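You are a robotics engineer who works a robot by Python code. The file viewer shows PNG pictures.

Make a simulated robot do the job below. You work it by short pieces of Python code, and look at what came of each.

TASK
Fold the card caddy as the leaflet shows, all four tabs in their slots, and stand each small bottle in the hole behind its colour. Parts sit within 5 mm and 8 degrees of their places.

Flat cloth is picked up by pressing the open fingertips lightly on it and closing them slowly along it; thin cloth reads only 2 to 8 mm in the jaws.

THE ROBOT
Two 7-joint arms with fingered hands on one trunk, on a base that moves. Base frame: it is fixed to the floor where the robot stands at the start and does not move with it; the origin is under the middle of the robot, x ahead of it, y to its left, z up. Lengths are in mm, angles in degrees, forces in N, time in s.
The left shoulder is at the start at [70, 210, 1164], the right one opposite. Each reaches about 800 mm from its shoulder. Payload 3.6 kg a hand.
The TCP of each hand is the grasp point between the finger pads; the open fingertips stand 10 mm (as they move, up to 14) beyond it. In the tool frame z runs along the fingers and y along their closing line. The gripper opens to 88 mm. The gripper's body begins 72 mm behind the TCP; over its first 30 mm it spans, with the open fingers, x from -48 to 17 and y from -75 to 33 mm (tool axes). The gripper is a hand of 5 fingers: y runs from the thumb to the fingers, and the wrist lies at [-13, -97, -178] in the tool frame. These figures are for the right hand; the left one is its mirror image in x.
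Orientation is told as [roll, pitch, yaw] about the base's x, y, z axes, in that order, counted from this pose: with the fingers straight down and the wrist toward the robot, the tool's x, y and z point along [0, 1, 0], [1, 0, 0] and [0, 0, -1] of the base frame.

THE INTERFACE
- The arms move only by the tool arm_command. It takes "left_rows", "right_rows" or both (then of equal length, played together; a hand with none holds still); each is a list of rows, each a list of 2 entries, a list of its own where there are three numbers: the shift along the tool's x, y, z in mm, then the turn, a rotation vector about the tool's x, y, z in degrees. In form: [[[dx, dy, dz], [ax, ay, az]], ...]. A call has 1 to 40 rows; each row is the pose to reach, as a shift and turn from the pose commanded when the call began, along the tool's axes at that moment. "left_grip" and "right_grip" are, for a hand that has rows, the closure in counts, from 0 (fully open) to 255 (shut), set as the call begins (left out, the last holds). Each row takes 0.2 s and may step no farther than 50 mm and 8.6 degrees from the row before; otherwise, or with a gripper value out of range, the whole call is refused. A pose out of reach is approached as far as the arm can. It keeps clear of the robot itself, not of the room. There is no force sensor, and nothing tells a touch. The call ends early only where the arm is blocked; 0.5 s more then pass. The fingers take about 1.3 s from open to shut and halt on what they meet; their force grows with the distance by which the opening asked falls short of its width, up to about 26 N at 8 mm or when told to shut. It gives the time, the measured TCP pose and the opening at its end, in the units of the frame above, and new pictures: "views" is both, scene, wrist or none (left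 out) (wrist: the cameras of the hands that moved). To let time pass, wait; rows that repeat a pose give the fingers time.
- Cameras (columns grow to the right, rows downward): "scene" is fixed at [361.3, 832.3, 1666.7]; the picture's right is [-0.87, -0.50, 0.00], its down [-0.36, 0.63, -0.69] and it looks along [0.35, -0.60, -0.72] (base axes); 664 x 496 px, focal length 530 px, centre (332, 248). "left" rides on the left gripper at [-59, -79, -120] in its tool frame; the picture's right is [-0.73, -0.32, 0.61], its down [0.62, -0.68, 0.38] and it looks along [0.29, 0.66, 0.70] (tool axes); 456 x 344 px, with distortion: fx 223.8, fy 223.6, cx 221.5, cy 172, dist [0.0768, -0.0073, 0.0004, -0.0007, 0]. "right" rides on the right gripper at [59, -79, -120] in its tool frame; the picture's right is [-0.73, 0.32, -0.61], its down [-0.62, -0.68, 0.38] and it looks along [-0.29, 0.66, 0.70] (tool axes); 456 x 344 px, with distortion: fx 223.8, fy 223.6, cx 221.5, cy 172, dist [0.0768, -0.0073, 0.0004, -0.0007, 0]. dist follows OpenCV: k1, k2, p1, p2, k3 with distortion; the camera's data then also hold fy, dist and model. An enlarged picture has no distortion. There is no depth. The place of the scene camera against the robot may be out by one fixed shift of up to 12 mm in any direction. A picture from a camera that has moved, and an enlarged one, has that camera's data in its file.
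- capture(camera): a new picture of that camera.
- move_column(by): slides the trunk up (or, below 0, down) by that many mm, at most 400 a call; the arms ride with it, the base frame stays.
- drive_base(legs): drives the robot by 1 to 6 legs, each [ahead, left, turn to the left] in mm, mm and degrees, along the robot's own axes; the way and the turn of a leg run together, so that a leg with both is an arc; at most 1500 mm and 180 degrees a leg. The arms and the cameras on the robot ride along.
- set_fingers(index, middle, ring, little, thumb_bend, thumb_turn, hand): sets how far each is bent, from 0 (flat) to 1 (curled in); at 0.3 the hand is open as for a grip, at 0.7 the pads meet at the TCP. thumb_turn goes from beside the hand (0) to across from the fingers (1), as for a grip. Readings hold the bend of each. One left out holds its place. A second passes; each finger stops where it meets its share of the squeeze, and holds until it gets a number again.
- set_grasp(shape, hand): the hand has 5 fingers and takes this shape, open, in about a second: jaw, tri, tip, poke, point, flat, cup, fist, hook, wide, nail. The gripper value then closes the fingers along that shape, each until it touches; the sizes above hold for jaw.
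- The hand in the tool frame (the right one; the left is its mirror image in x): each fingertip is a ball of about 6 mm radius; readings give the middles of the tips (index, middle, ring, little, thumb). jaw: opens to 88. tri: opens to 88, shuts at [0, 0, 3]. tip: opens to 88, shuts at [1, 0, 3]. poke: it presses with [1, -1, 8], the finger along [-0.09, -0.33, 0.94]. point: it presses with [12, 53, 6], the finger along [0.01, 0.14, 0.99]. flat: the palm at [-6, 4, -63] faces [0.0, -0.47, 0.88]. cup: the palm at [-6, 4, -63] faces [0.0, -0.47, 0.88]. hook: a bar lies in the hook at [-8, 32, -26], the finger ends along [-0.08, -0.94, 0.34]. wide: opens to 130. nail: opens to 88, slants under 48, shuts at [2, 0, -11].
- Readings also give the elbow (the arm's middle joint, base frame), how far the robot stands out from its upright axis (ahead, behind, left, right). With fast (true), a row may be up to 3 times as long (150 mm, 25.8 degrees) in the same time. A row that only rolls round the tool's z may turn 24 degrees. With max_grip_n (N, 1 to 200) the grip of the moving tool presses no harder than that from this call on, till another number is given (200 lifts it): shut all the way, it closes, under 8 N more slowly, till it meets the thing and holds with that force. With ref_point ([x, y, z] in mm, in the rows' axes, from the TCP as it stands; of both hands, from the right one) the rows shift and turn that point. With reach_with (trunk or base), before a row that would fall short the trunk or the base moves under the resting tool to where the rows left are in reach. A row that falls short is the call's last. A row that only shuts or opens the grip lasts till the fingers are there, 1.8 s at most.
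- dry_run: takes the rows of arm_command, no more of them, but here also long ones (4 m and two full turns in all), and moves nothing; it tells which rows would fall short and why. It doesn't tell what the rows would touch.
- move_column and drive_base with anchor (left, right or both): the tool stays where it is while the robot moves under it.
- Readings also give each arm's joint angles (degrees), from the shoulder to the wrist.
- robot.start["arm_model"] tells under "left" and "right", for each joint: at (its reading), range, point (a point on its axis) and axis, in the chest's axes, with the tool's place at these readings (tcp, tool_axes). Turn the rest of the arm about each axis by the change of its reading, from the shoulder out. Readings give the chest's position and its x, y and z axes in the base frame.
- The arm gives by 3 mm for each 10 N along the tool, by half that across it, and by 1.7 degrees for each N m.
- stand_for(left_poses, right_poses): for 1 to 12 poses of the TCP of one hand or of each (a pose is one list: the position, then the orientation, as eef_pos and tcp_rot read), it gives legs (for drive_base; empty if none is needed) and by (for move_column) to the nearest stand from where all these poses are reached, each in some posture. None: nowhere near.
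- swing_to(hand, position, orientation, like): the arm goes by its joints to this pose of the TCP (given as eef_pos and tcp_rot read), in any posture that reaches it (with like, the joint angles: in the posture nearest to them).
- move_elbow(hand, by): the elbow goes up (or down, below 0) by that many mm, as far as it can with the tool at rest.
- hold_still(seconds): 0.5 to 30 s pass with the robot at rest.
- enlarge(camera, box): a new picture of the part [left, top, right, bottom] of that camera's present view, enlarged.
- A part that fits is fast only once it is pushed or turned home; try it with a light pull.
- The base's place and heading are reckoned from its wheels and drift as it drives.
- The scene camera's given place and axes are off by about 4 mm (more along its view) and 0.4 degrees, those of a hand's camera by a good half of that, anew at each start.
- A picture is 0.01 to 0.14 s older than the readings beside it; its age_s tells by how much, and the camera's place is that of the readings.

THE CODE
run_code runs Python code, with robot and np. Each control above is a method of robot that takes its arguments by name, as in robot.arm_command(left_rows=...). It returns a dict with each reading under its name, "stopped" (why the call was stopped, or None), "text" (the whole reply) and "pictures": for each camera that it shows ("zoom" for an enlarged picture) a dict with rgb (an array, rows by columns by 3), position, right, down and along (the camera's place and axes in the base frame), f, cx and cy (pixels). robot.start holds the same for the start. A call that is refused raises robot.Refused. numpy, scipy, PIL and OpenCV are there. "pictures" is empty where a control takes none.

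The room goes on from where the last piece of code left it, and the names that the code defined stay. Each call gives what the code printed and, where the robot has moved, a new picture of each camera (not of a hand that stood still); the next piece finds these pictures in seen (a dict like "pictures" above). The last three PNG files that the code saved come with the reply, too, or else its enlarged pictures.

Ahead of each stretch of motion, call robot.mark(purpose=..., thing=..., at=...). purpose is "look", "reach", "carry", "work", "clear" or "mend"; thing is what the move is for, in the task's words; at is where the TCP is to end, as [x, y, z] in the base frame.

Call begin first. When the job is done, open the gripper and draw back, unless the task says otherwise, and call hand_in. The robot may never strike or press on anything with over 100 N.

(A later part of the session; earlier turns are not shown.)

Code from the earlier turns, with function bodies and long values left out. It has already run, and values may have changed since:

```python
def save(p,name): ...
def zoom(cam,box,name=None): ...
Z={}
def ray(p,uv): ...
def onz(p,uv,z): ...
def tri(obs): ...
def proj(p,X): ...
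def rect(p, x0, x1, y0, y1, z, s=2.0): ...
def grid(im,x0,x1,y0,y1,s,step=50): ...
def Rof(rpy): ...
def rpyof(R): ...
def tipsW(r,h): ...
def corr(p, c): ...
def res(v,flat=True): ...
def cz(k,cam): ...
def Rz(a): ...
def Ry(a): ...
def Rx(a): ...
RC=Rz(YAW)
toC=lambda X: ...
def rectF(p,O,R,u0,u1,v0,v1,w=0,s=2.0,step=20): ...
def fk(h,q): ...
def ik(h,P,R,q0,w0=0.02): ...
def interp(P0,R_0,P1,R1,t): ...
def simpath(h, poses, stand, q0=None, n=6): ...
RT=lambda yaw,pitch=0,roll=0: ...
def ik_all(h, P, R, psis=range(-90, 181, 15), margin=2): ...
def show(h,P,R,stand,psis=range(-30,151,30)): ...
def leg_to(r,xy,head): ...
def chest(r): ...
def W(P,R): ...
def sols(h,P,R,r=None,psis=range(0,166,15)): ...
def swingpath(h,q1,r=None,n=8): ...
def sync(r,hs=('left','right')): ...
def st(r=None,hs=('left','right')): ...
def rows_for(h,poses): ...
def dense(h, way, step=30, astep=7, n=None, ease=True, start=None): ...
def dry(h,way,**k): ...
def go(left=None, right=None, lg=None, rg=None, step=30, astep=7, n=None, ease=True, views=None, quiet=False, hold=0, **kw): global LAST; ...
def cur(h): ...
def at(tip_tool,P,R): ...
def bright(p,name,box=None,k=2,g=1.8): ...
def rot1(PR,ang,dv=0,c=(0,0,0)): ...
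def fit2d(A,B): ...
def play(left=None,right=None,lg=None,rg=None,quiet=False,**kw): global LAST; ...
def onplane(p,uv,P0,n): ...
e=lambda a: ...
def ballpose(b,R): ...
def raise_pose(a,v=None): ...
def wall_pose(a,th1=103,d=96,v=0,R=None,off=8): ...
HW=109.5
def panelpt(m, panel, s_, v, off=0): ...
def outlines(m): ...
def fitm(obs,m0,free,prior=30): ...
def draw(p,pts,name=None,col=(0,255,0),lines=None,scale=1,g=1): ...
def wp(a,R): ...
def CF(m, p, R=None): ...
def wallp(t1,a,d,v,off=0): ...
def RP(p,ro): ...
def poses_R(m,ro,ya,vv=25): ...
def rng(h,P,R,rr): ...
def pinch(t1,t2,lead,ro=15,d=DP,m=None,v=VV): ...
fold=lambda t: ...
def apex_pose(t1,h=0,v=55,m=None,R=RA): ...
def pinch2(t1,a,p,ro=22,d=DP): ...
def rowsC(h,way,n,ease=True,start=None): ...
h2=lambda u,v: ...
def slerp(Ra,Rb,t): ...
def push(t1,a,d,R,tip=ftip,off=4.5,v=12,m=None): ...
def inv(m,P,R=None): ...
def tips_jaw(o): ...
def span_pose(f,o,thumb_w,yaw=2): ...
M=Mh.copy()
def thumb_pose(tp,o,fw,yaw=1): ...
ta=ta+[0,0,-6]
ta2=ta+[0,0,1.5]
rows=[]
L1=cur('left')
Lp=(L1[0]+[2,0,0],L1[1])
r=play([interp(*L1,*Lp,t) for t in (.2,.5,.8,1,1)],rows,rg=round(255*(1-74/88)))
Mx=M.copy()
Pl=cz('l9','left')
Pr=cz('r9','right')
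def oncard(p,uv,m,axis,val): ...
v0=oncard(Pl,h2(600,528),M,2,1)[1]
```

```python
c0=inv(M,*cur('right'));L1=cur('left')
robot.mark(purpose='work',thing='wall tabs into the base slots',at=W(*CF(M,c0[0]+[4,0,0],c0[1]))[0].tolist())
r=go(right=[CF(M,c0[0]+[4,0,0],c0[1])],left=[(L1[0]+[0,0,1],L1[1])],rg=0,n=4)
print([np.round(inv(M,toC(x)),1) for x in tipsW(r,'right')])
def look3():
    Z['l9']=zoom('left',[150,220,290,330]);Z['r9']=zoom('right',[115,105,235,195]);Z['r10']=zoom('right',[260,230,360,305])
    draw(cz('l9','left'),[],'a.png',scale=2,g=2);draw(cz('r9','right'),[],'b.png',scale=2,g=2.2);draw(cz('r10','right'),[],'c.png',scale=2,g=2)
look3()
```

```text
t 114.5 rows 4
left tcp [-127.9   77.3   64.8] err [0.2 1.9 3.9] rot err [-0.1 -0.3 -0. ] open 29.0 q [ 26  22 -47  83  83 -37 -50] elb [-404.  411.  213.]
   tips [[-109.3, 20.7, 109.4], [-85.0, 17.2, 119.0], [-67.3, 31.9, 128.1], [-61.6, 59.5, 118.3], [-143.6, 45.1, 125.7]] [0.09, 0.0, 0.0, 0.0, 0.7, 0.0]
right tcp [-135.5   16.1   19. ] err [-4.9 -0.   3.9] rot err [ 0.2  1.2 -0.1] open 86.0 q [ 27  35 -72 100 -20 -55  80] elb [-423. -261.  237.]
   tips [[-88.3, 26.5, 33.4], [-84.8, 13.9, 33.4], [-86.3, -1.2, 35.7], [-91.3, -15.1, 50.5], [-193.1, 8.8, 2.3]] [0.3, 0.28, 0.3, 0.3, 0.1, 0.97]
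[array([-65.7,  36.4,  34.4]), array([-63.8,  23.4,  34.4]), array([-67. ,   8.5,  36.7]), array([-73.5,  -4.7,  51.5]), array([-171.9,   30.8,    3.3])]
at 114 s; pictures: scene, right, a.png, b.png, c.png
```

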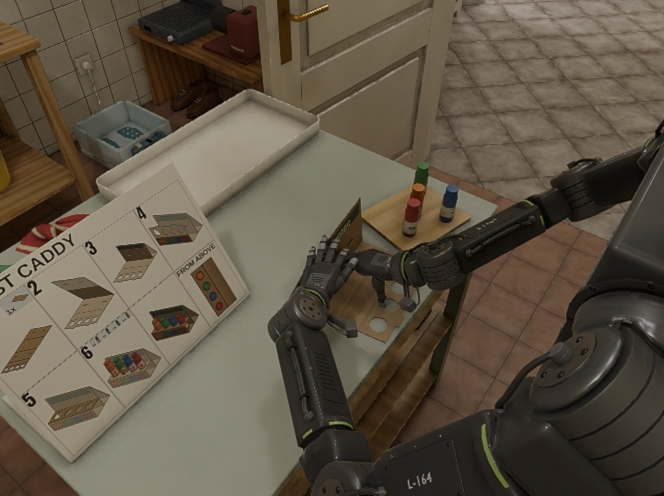

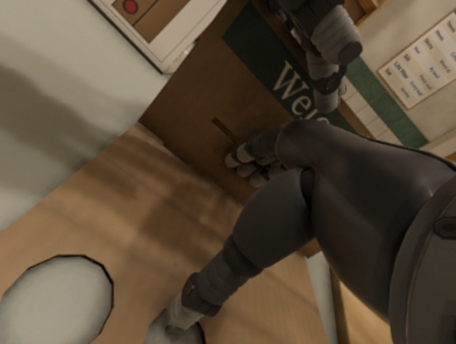

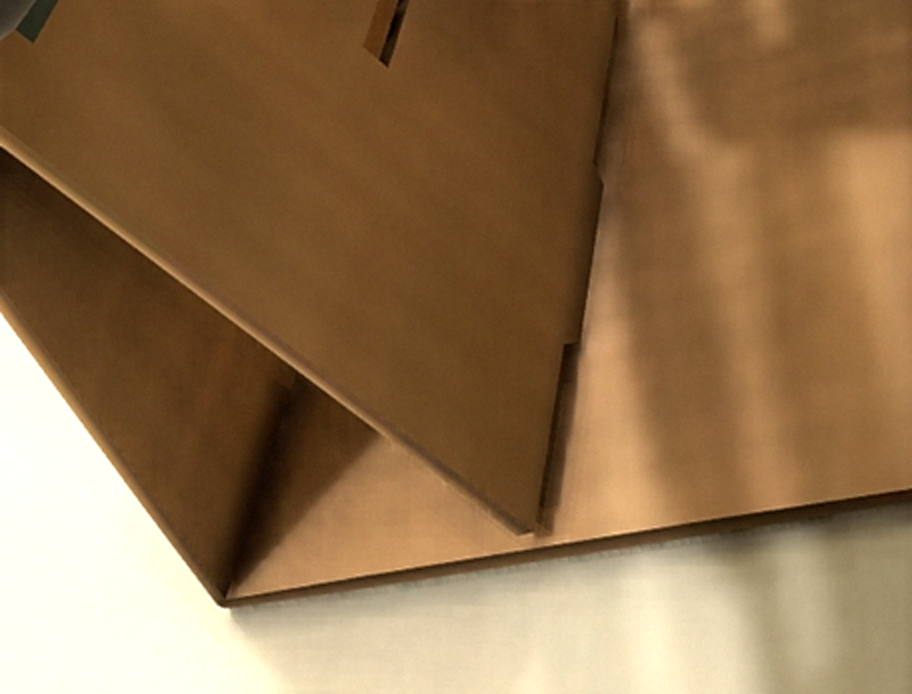

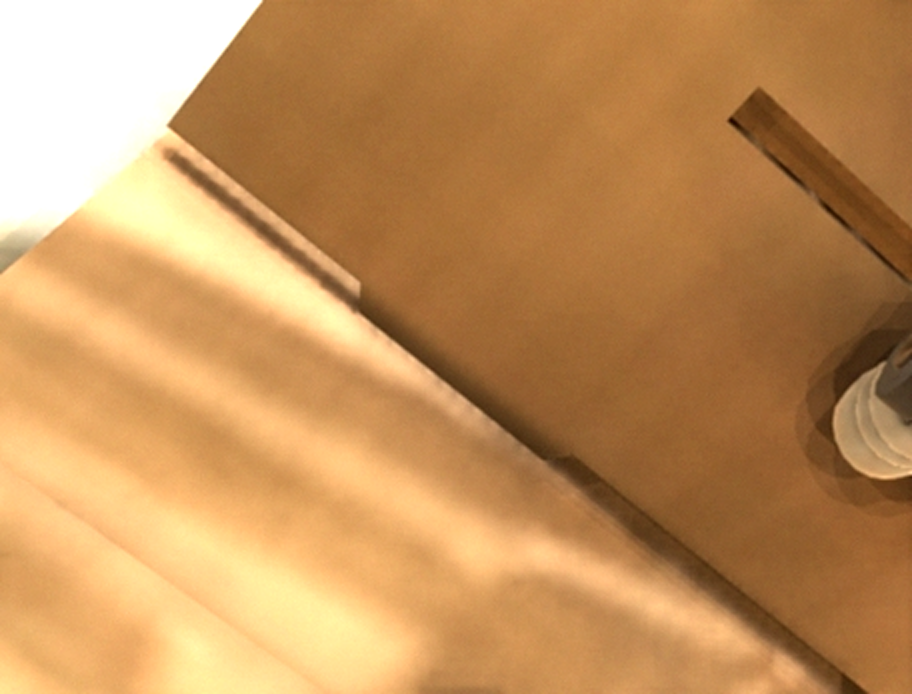

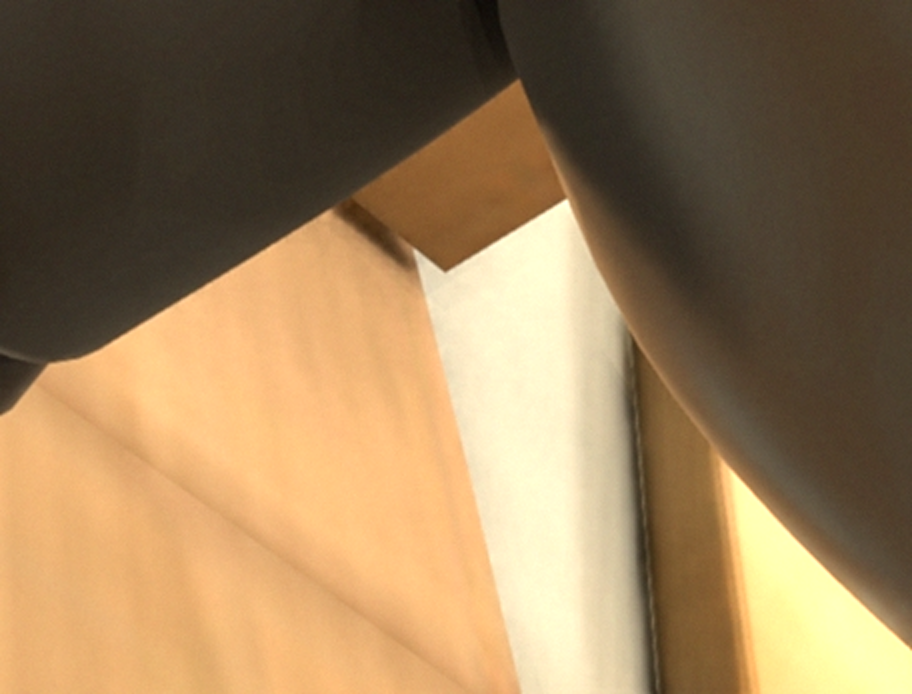

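```python
Pl=cz('l9','left');Pr=cz('r9','right');Pr2=cz('r10','right')
for n,uv in [('c1 top',(227,597)),('edge',(912,491)),('edge mid',(560,545)),('tab L outer end',(579,343)),('tab L inner end',(604,181))]: print(n,oncard(Pl,h2(*uv),M,2,1))
v0=oncard(Pl,h2(560,545),M,2,1)[1]
for n,uv in [('wall outer',(535,531)),('wall inner',(520,534)),('wall up',(0,128)),('back inner',(0,288))]: print(n,oncard(Pl,h2(*uv),M,1,v0))
print('R cam',oncard(Pr,h2(359,310),M,2,1),oncard(Pr,h2(547,460),M,2,1))
print('crease3',oncard(Pr,h2(0,463),M,2,1),oncard(Pr,h2(300,690),M,2,1),oncard(Pr2,h2(465,690),M,2,1),oncard(Pr2,h2(50,395),M,2,1))
Z['r8']=zoom('right',[120,260,240,344]);draw(cz('r8','right'),[],'a.png',scale=2,g=1.5);
```

```text
c1 top [ -1.92 112.88   1.  ]
edge [-106.98  111.13    1.  ]
edge mid [-60.42 111.85   1.  ]
tab L outer end [-57.81  84.66   1.  ]
tab L inner end [-57.1   57.82   1.  ]
wall outer [-59.19 111.85   4.53]
wall inner [-56.74 111.85   4.35]
wall up [-49.7  111.85  87.56]
back inner [-25.38 111.85  66.75]
R cam [-59.05  86.03   1.  ] [-58.19  59.14   1.  ]
crease3 [-112.92  100.57    1.  ] [-113.44   69.88    1.  ] [-107.11  -98.64    1.  ] [-108.84  -38.92    1.  ]
at 114 s; pictures: a.png
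```

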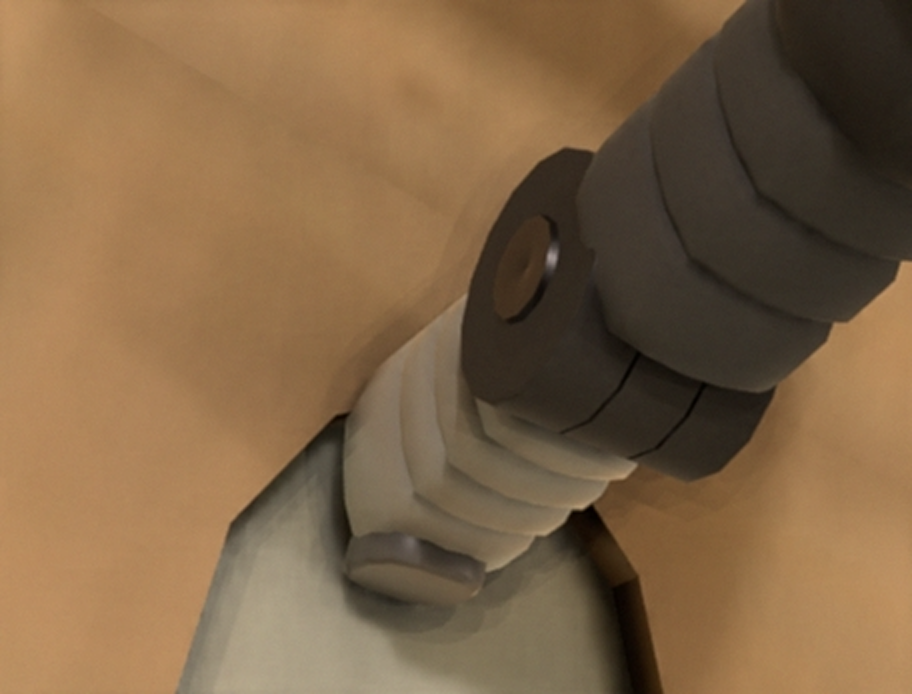

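```python
r=robot.set_fingers(index=0.25,middle=0.25,ring=0.25,hand='right');LAST=r;st()
look3()
```

```text
left tcp [-126.4   76.7   64.3] err [1.7 1.4 3.4] rot err [-0.2 -0.3  0.2] open 29.0 q [ 26  22 -47  83  83 -37 -50] elb [-406.  412.  214.]
   tips [[-107.5, 20.3, 109.0], [-83.3, 17.0, 118.6], [-65.6, 31.8, 127.7], [-58.3, 61.0, 118.1], [-142.0, 44.6, 125.2]] [0.09, 0.0, 0.0, 0.0, 0.7, 0.0]
right tcp [-131.    15.9   20.2] err [-0.4 -0.3  5.1] rot err [ 0.1  0.6 -0.1] open 104.7 q [ 27  35 -72 100 -21 -55  81] elb [-426. -259.  236.]
   tips [[-77.5, 28.4, 41.3], [-75.3, 13.6, 37.9], [-76.0, -1.9, 41.0], [-87.0, -15.3, 52.3], [-189.9, 7.4, 2.5]] [0.23, 0.24, 0.25, 0.3, 0.03, 0.97]
at 116 s; pictures: scene, right, a.png, b.png, c.png
```

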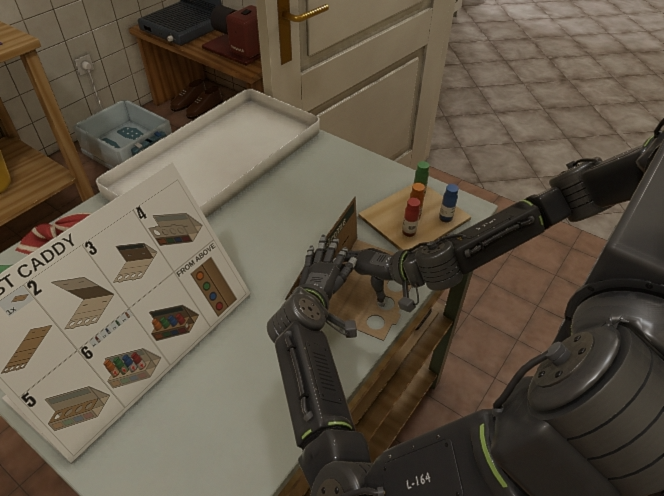

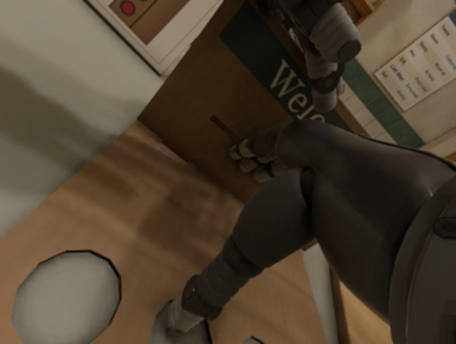

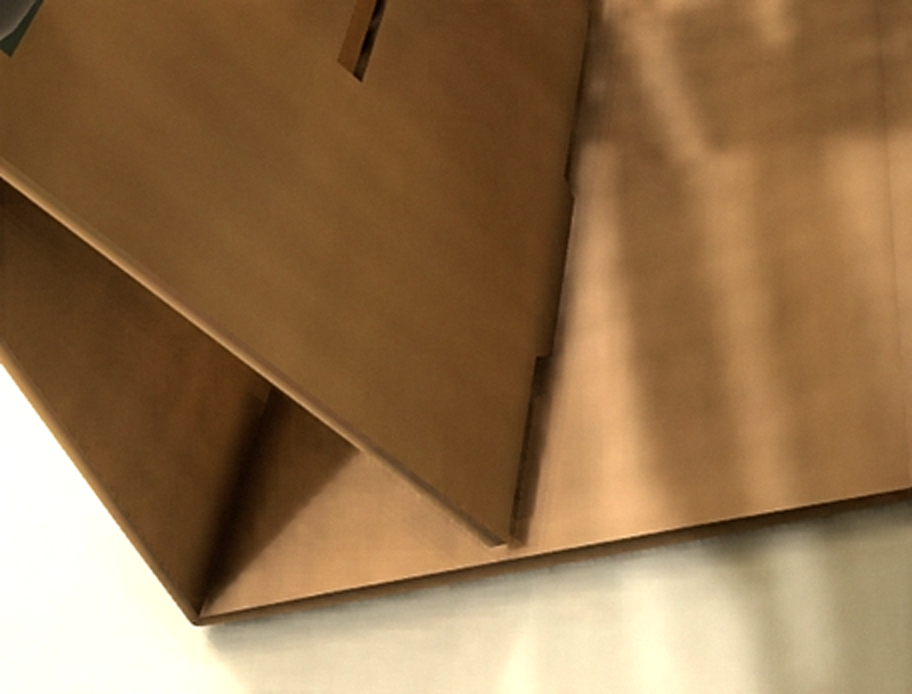

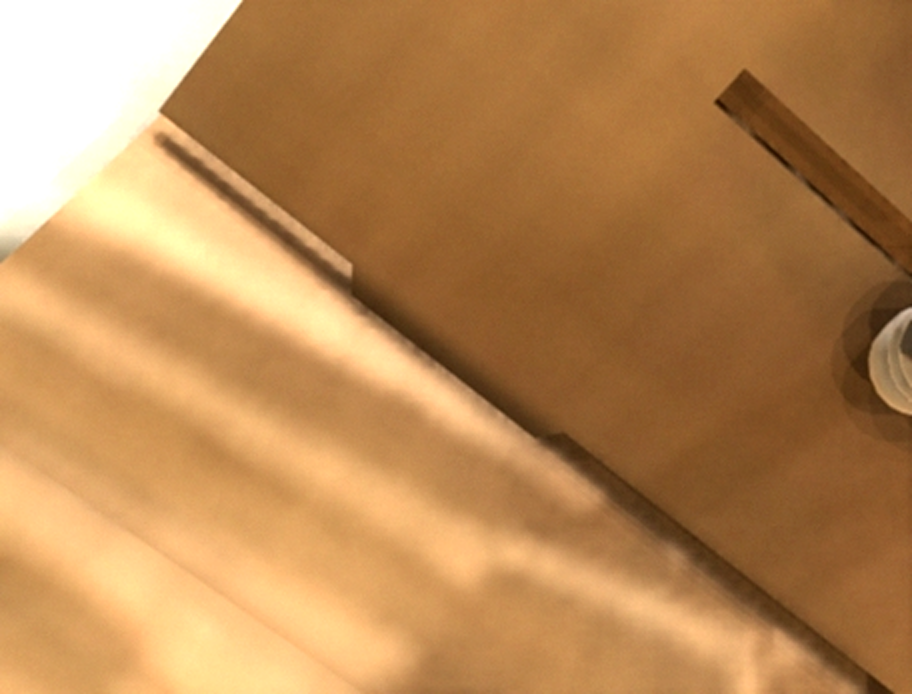

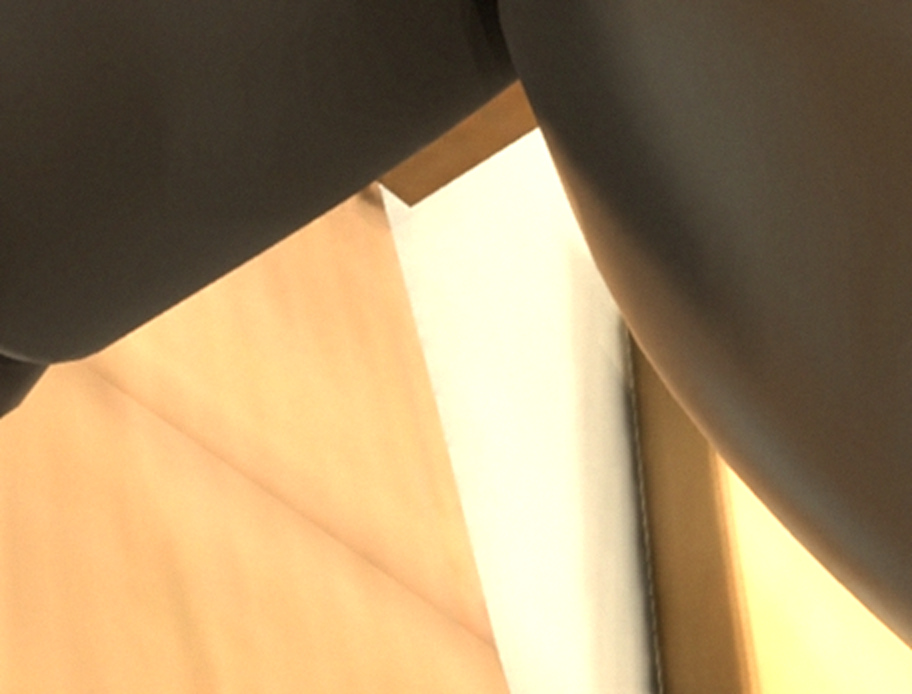

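```python
Pl=cz('l9','left');Pr=cz('r9','right');Pr2=cz('r10','right')
Z['l8']=zoom('left',[130,60,456,340]);Z['r7']=zoom('right',[0,200,280,344]);Z['s6']=zoom('scene',[280,185,440,345])
draw(cz('l8','left'),[],'a.png',scale=2,g=1.4);draw(cz('r7','right'),tipsW(LAST,'right'),'b.png',scale=2,g=1.4);draw(cz('s6','scene'),[],'c.png',g=1.3)
ol=[(Pl,h2(506,543),'wall',117.5,HW,1),(Pl,h2(200,618),'base',0,HW),(Pl,h2(551,355),'wall',120,84,1),(Pl,h2(361,80),'wall',77,67.5,1)]
orr=[(Pr,h2(161,111),'wall',117.5,HW,1),(Pr,h2(353,294),'wall',120,84,1),(Pr,h2(715,102),'wall',77,67.5,1),(Pr2,h2(411,206),'wall',117.5,-HW,1),(Pr2,h2(493,646),'base',110.5,-HW,-1)]
Mh=fitm(ol+orr,M,[0,1,2,3,4])
for n,uv in [('c1 top',(202,614)),('tab L outer end',(551,355)),('tab L inner end',(574,196)),('crease3',(895,300)),('crease3',(880,20))]: print(n,oncard(Pl,h2(*uv),Mh,2,1))
print('R cam',oncard(Pr,h2(353,294),Mh,2,1),oncard(Pr,h2(540,438),Mh,2,1),'crease3',oncard(Pr,h2(30,470),Mh,2,1),oncard(Pr,h2(330,680),Mh,2,1),oncard(Pr2,h2(493,646),Mh,2,1))
print([np.round(inv(Mh,toC(x)),1) for x in tipsW(LAST,'right')]);print([np.round(inv(Mh,toC(x)),1) for x in tipsW(LAST,'left')])
```

```text
fit [ -9.1   5.8   9.6 110.1 153.4   0.    0. ] max px 5.1
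c1 top [ -1.17 109.04   1.  ]
tab L outer end [-57.77  82.55   1.  ]
tab L inner end [-57.52  56.     1.  ]
crease3 [-109.48   87.62    1.  ]
crease3 [-109.65   42.17    1.  ]
R cam [-55.49  82.71   1.  ] [-54.95  55.54   1.  ] crease3 [-111.01   96.79    1.  ] [-111.26   65.89    1.  ] [-109.22 -111.84    1.  ]
[array([-63.7,  33.7,  42.3]), array([-64. ,  18.7,  38.9]), array([-67.2,   3.6,  42. ]), array([-80.3,  -7.8,  53.3]), array([-178. ,   31.8,    3.5])]
[array([-94.6,  30.8, 110. ]), array([-71.3,  23.4, 119.6]), array([-51.4,  35.1, 128.7]), array([-39.3,  62.7, 119.1]), array([-124.5,   60.5,  126.2])]
at 116 s; pictures: a.png, b.png, c.png
```

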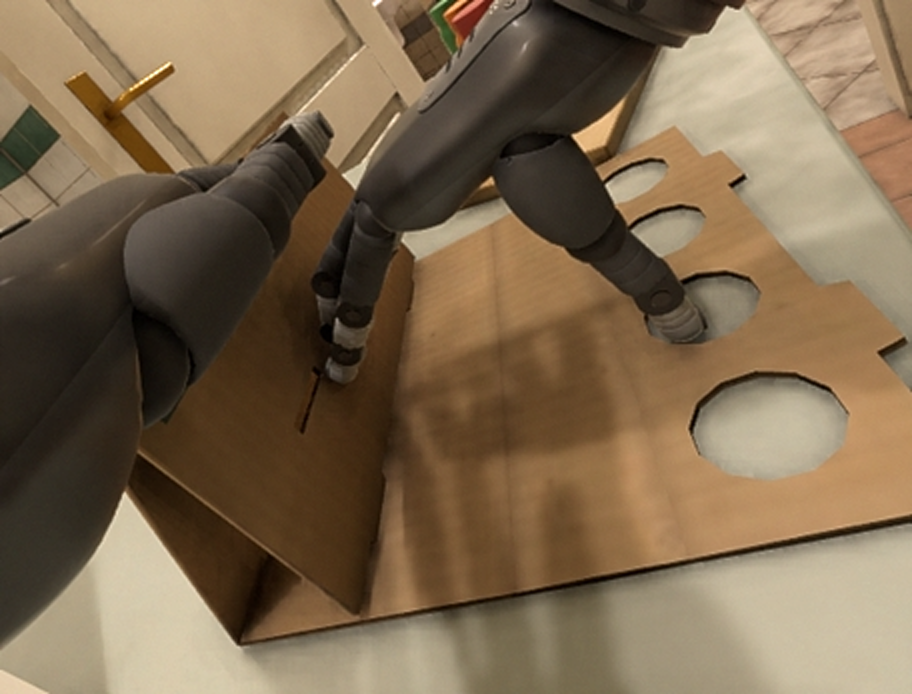

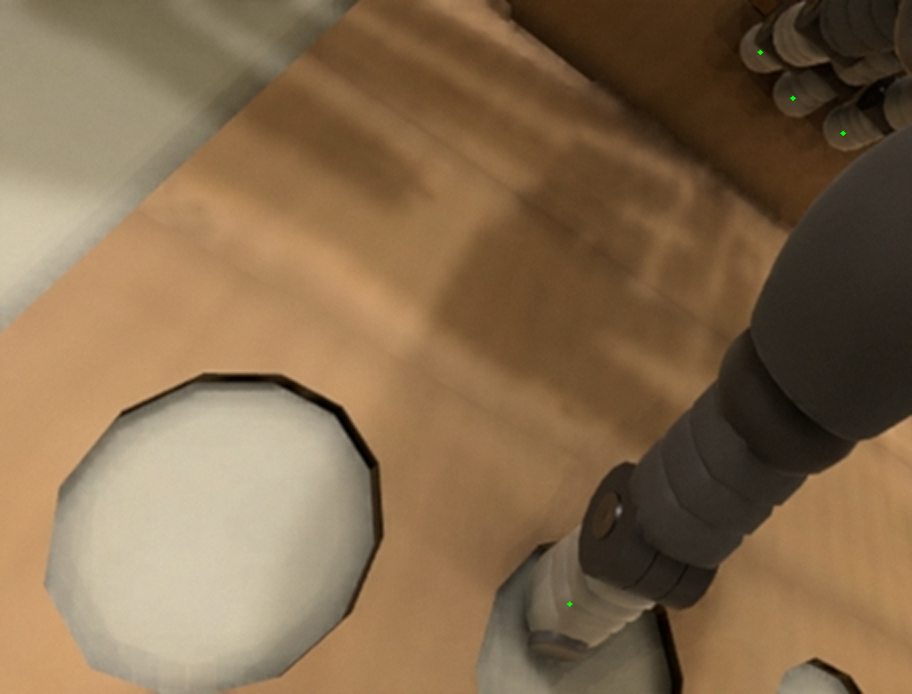

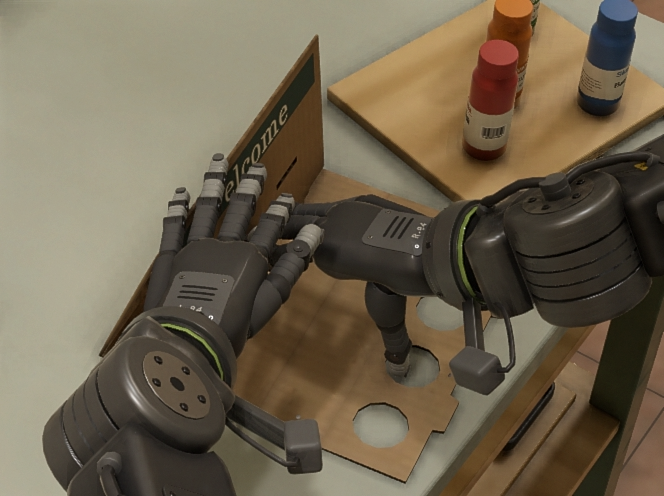

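```python
M=Mh.copy()
print(LAST['right_fingertips'])
ft=np.array([-9.,55.5,0.5]);c0=inv(M,*cur('right'));f0=c0[0]+c0[1]@ft;print(f0,rpyof(c0[1]),c0[0]+c0[1]@[0,-49.5,1])
robot.mark(purpose='mend',thing='front panel, held by the thumb against sliding',at=W(*cur('right'))[0].tolist())
up=CF(M,*at(ft,[f0[0]-1.5,f0[1],31],RT(-1,-9)))
r=go(right=[up],n=4,quiet=True)
r=robot.set_fingers(thumb_bend=0.39,hand='right');LAST=r;st()
print(r['right_fingertips'],[np.round(inv(M,toC(x)),1) for x in tipsW(LAST,'right')])
Z['l8']=zoom('left',[130,60,456,340]);draw(cz('l8','left'),[],'a.png',scale=2,g=1.4,lines=outlines(M));
```

```text
[[6.0, 58.5, -1.2], [-9.0, 57.7, 2.0], [-24.2, 56.4, -1.8], [-36.2, 48.4, -16.7], [-1.3, -62.0, -3.6]]
[-66.34  19.23  35.08] [  0.   -20.5   -2.54] [-164.02   32.58   -2.16]
left tcp [-126.9   78.2   65.2] err [1.2 2.8 4.3] rot err [-0.2 -0.3  0.2] open 29.0 q [ 26  22 -47  83  82 -37 -50] elb [-406.  410.  215.]
   tips [[-108.0, 21.8, 109.9], [-83.7, 18.4, 119.5], [-66.1, 33.3, 128.6], [-59.0, 62.4, 118.8], [-142.5, 46.1, 126.1]] [0.09, 0.0, 0.0, 0.0, 0.7, 0.0]
right tcp [-134.    14.8   20.3] err [ 0.9  0.7 -1.5] rot err [-0.   0.2  0.2] open 79.2 q [ 33  36 -73 102  -1 -58  70] elb [-405. -262.  248.]
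   tips [[-83.9, 28.6, 27.3], [-77.8, 12.6, 29.2], [-75.5, -0.6, 30.7], [-83.7, -14.0, 44.2], [-173.7, 10.8, 10.4]] [0.27, 0.26, 0.25, 0.3, 0.37, 0.97]
[[6.0, 52.0, 1.0], [-10.8, 55.9, -0.4], [-24.2, 56.4, -1.8], [-36.2, 48.4, -16.7], [2.1, -40.9, 3.7]] [array([-70. ,  35. ,  28.3]), array([-66.6,  18.2,  30.2]), array([-66.5,   4.8,  31.7]), array([-76.8,  -7.1,  45.2]), array([-161.4,   32.4,   11.4])]
at 119 s; pictures: scene, right, a.png
```

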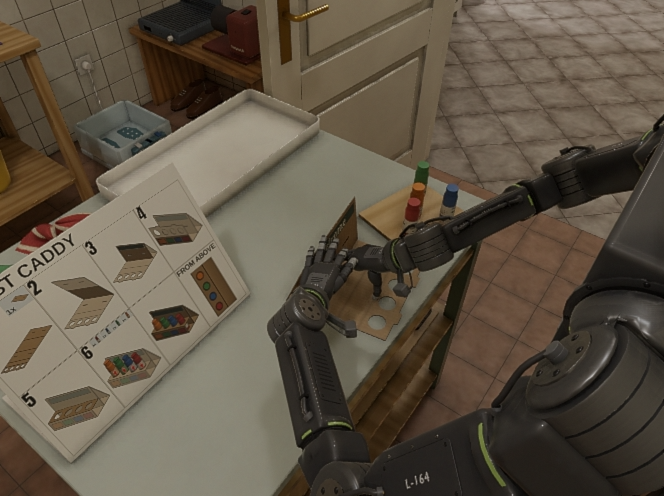

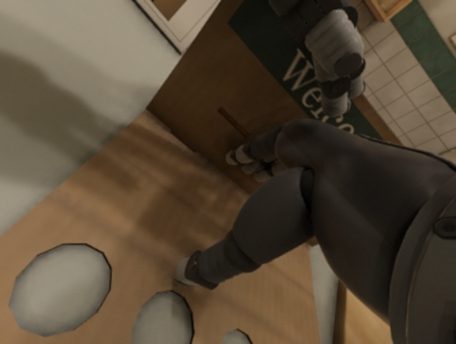

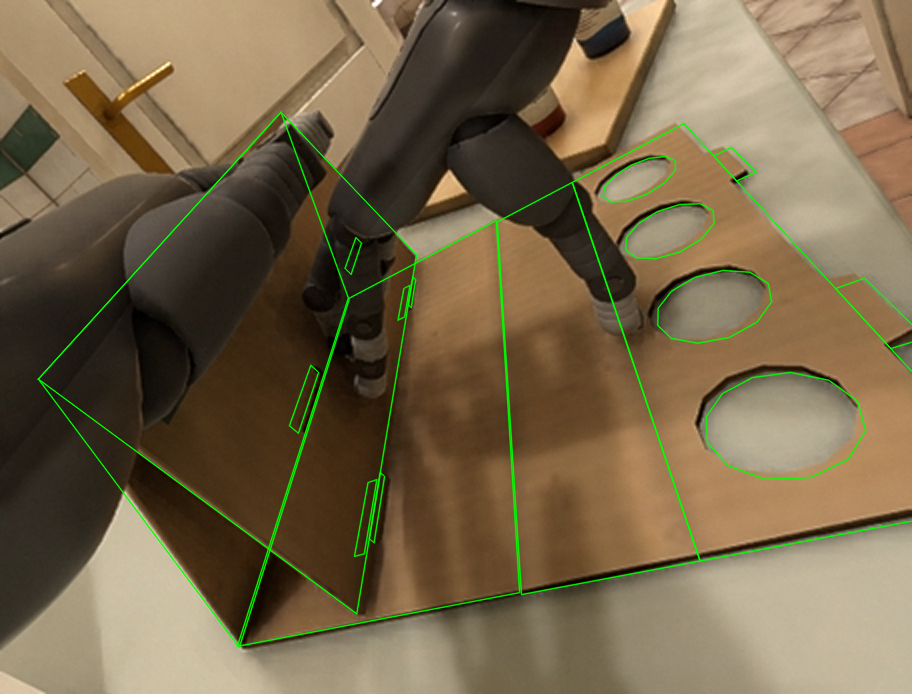

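```python
L1=cur('left')
dn=CF(M,*at(ft,[f0[0]+0.5,f0[1],30],RT(-1,-12.5)))
robot.mark(purpose='work',thing='wall tabs into the base slots',at=W(*dn)[0].tolist())
r=go(right=[dn],left=[(L1[0]+[0,0,1.5],L1[1])],n=3)
r=robot.set_fingers(index=0.21,middle=0.21,ring=0.215,hand='right');LAST=r;st()
print([np.round(inv(M,toC(x)),1) for x in tipsW(LAST,'right')])
def look3():
    Z['l9']=zoom('left',[150,225,290,335]);Z['r9']=zoom('right',[120,90,240,180]);Z['l8']=zoom('left',[130,60,456,340])
    draw(cz('l9','left'),[],'a.png',scale=2,g=2);draw(cz('r9','right'),[],'b.png',scale=2,g=2.2);draw(cz('l8','left'),[],'c.png',scale=2,g=1.4,lines=outlines(M))
look3()
```

```text
t 120.3 rows 3
left tcp [-126.7   77.9   63.8] err [1.5 2.5 1.4] rot err [-0.1 -0.2  0.2] open 29.0 q [ 26  22 -47  83  82 -37 -50] elb [-404.  413.  215.]
   tips [[-107.7, 21.4, 108.4], [-83.5, 18.1, 118.0], [-65.8, 32.9, 127.0], [-58.7, 62.0, 117.3], [-142.2, 45.7, 124.7]] [0.09, 0.0, 0.0, 0.0, 0.7, 0.0]
right tcp [-131.8   12.7   18.3] err [ 0.5 -1.9  0.8] rot err [ 0.2  0.3 -0.2] open 79.2 q [ 31  35 -72 101  -7 -56  73] elb [-414. -260.  247.]
   tips [[-81.3, 25.9, 28.3], [-76.0, 11.0, 28.7], [-74.1, -3.4, 31.9], [-83.2, -16.9, 44.7], [-171.3, 9.8, 6.7]] [0.26, 0.26, 0.25, 0.3, 0.39, 0.96]
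left tcp [-126.3   78.3   63.9] err [1.8 3.  1.5] rot err [-0.1 -0.2  0.2] open 29.0 q [ 26  22 -47  83  82 -37 -50] elb [-404.  413.  215.]
   tips [[-107.4, 21.9, 108.5], [-83.1, 18.5, 118.1], [-65.5, 33.3, 127.1], [-58.3, 62.4, 117.4], [-141.8, 46.1, 124.8]] [0.09, 0.0, 0.0, 0.0, 0.7, 0.0]
right tcp [-134.9   15.1   17.4] err [-2.6  0.6 -0.1] rot err [0.1 0.4 0.2] open 89.1 q [ 31  35 -72 101  -7 -56  73] elb [-414. -260.  247.]
   tips [[-81.6, 29.6, 30.5], [-73.0, 9.3, 31.1], [-71.5, -0.2, 33.8], [-86.0, -14.0, 43.8], [-180.4, 9.5, 5.5]] [0.23, 0.22, 0.19, 0.3, 0.33, 0.97]
[array([-67.5,  35.6,  31.5]), array([-62.4,  14.2,  32.1]), array([-62.5,   4.5,  34.8]), array([-79.1,  -6.7,  44.8]), array([-168.3,   32.2,    6.5])]
at 121 s; pictures: scene, right, a.png, b.png, c.png
```

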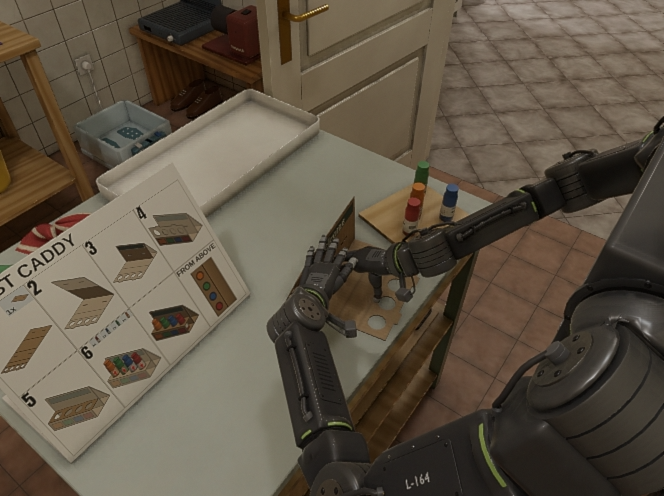

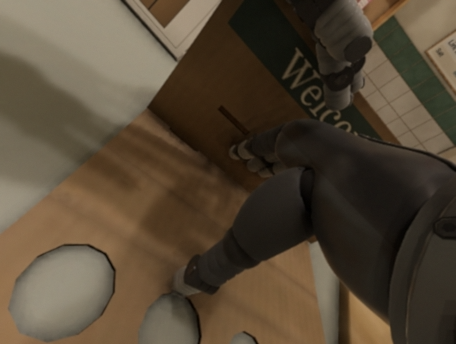

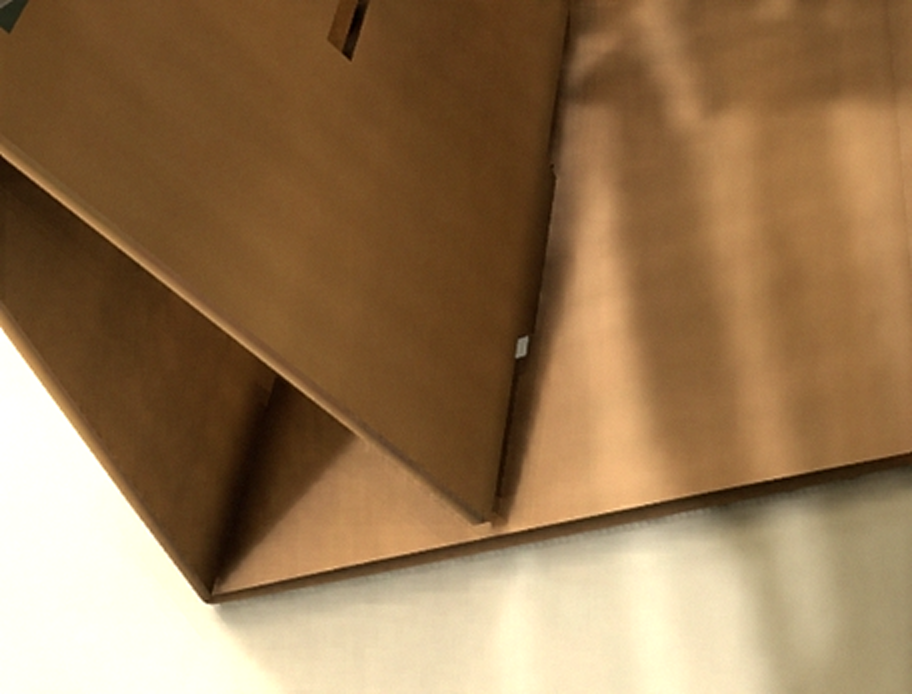

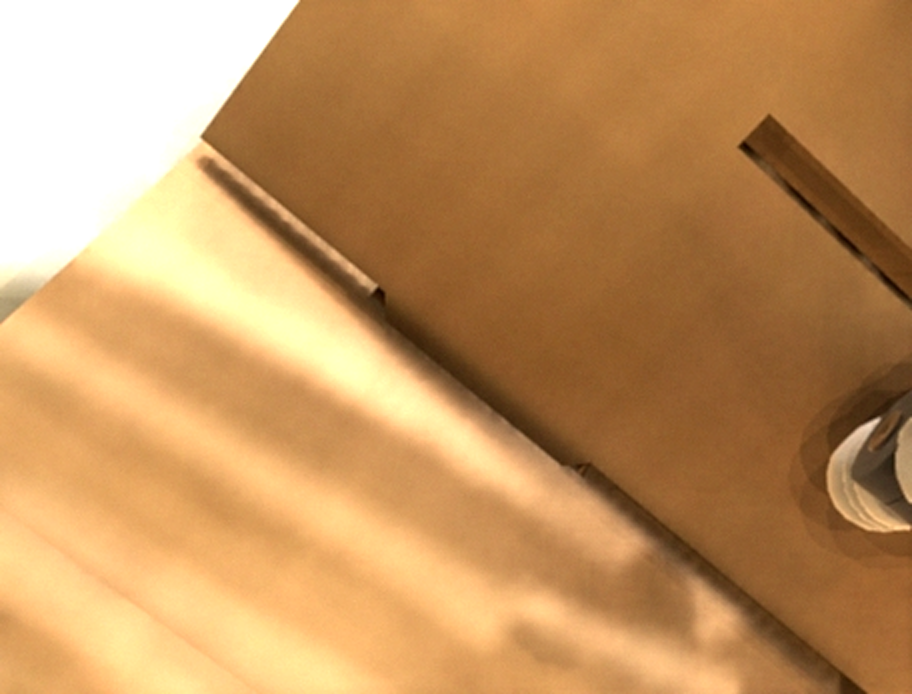

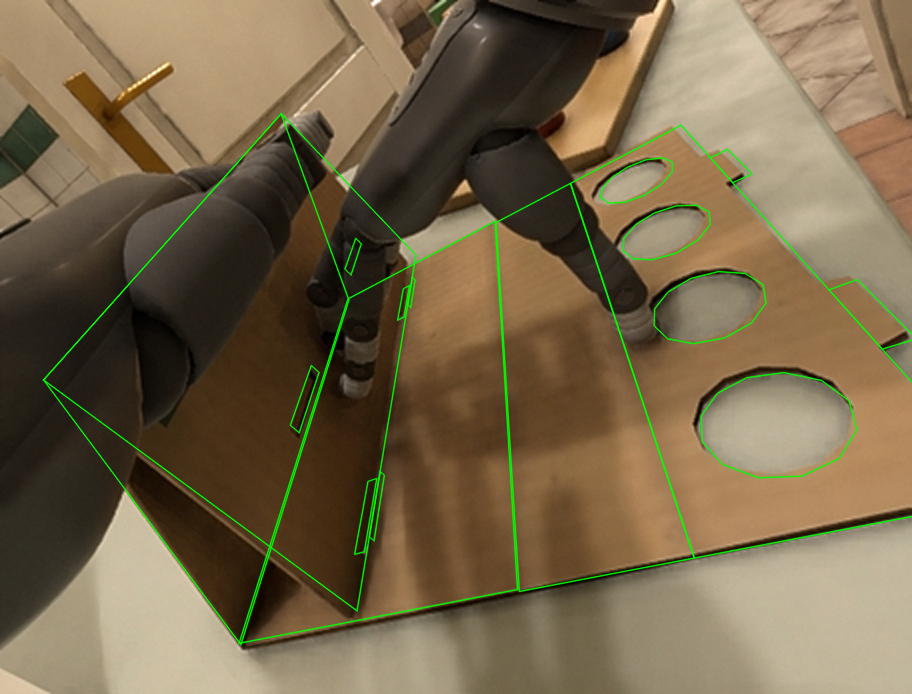

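```python
Pl=cz('l9','left')
v0=oncard(Pl,h2(520,526),M,2,1)[1]
print([oncard(Pl,h2(*uv),M,1,v0) for uv in [(216,594),(493,520),(478,523)]],oncard(Pl,h2(527,356),M,2,1))
L1=cur('left');c0=inv(M,*cur('right'))
robot.mark(purpose='work',thing='wall tabs, pressed home',at=W(L1[0]+[0,0,-7],L1[1])[0].tolist())
r=go(left=[(L1[0]+[-1,0,-7],L1[1])],right=[CF(M,c0[0]+[1,0,0],c0[1])],n=4)
look3()
```

```text
[array([ -2.36, 109.91,  -1.19]), array([-55.45, 109.91,   3.2 ]), array([-53.07, 109.91,   3.19])] [-54.68  86.77   1.  ]
t 122.6 rows 4
left tcp [-127.6   76.8   61.6] err [1.5 1.4 6.2] rot err [-0.4 -1.1  0.1] open 29.0 q [ 25  22 -46  83  83 -36 -51] elb [-406.  410.  214.]
   tips [[-109.4, 20.5, 106.7], [-85.3, 17.1, 116.7], [-67.8, 32.0, 125.9], [-60.0, 59.9, 120.7], [-144.1, 44.9, 122.4]] [0.09, 0.0, 0.0, 0.0, 0.7, 0.0]
right tcp [-132.5   15.1   18.7] err [-1.2  0.4  1.2] rot err [0.2 0.5 0.3] open 90.0 q [ 31  35 -72 100  -6 -55  73] elb [-411. -257.  248.]
   tips [[-79.2, 29.6, 31.7], [-72.1, 13.8, 32.7], [-71.4, 0.3, 35.6], [-83.5, -14.0, 44.9], [-177.2, 8.0, 7.1]] [0.23, 0.22, 0.22, 0.3, 0.35, 0.97]
at 123 s; pictures: scene, left, a.png, b.png, c.png
```

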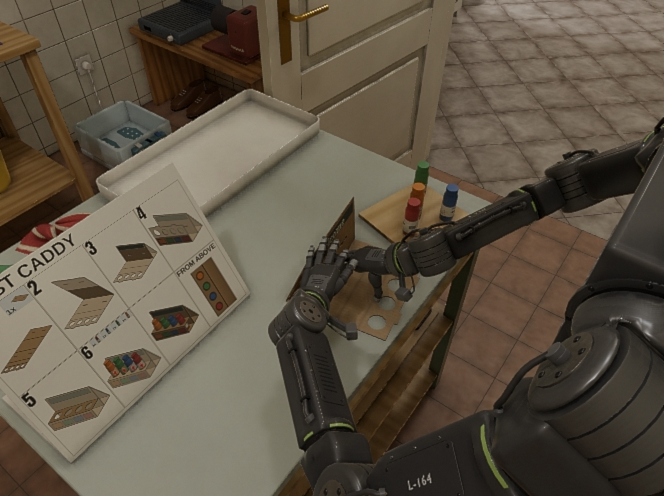

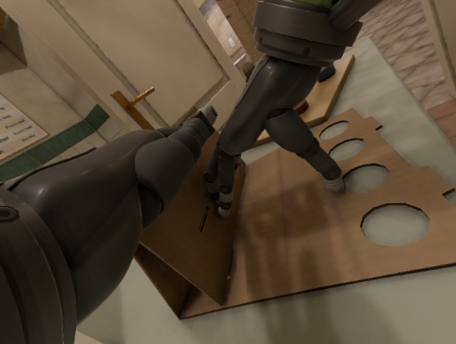

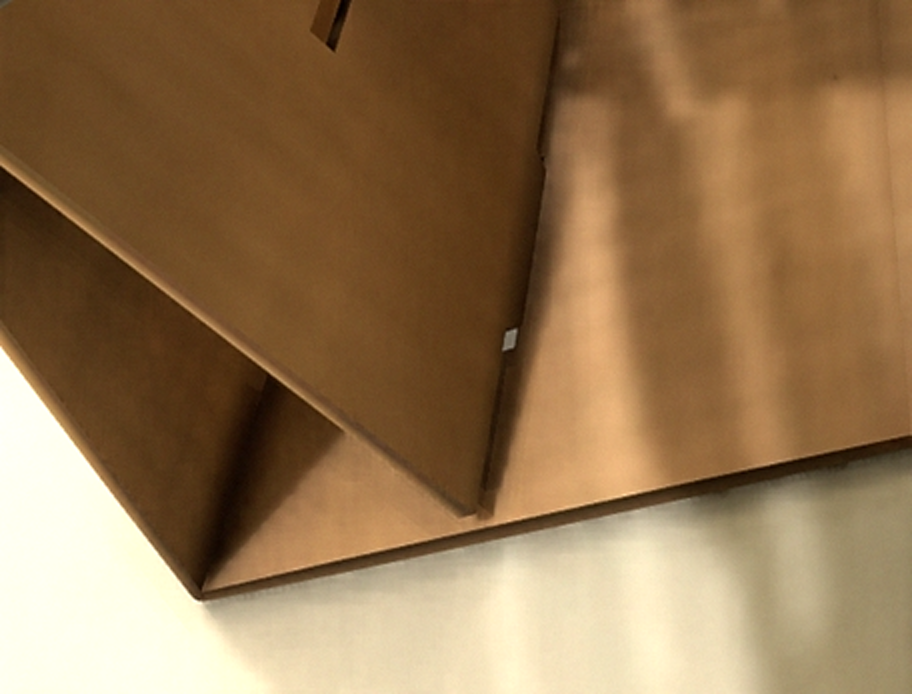

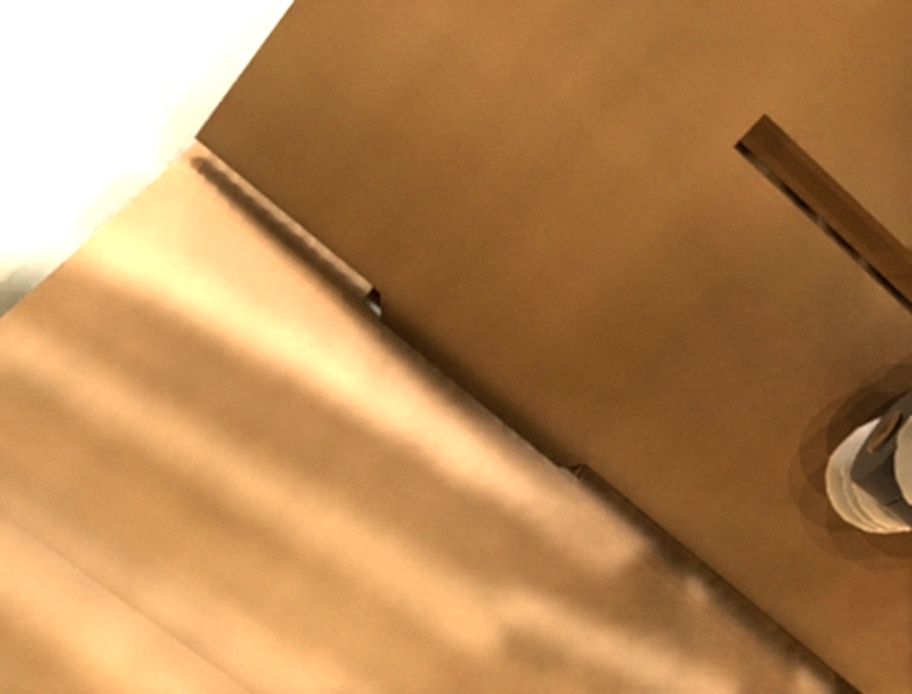

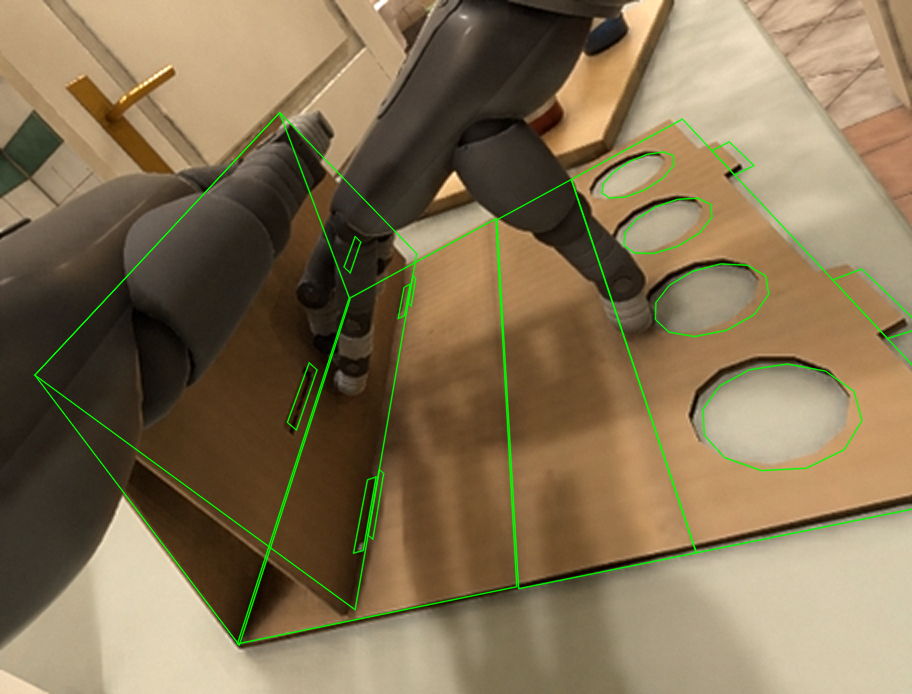

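```python
Z['l9']=zoom('left',[205,245,255,310]);Z['r9']=zoom('right',[160,120,205,158]);Z['l10']=zoom('left',[220,135,265,195])
draw(cz('l9','left'),[],'a.png',scale=2,g=2.2);draw(cz('r9','right'),[],'b.png',scale=2,g=2.5);draw(cz('l10','left'),[],'c.png',scale=2,g=2.2);
```

```text
at 123 s; pictures: a.png, b.png, c.png
```

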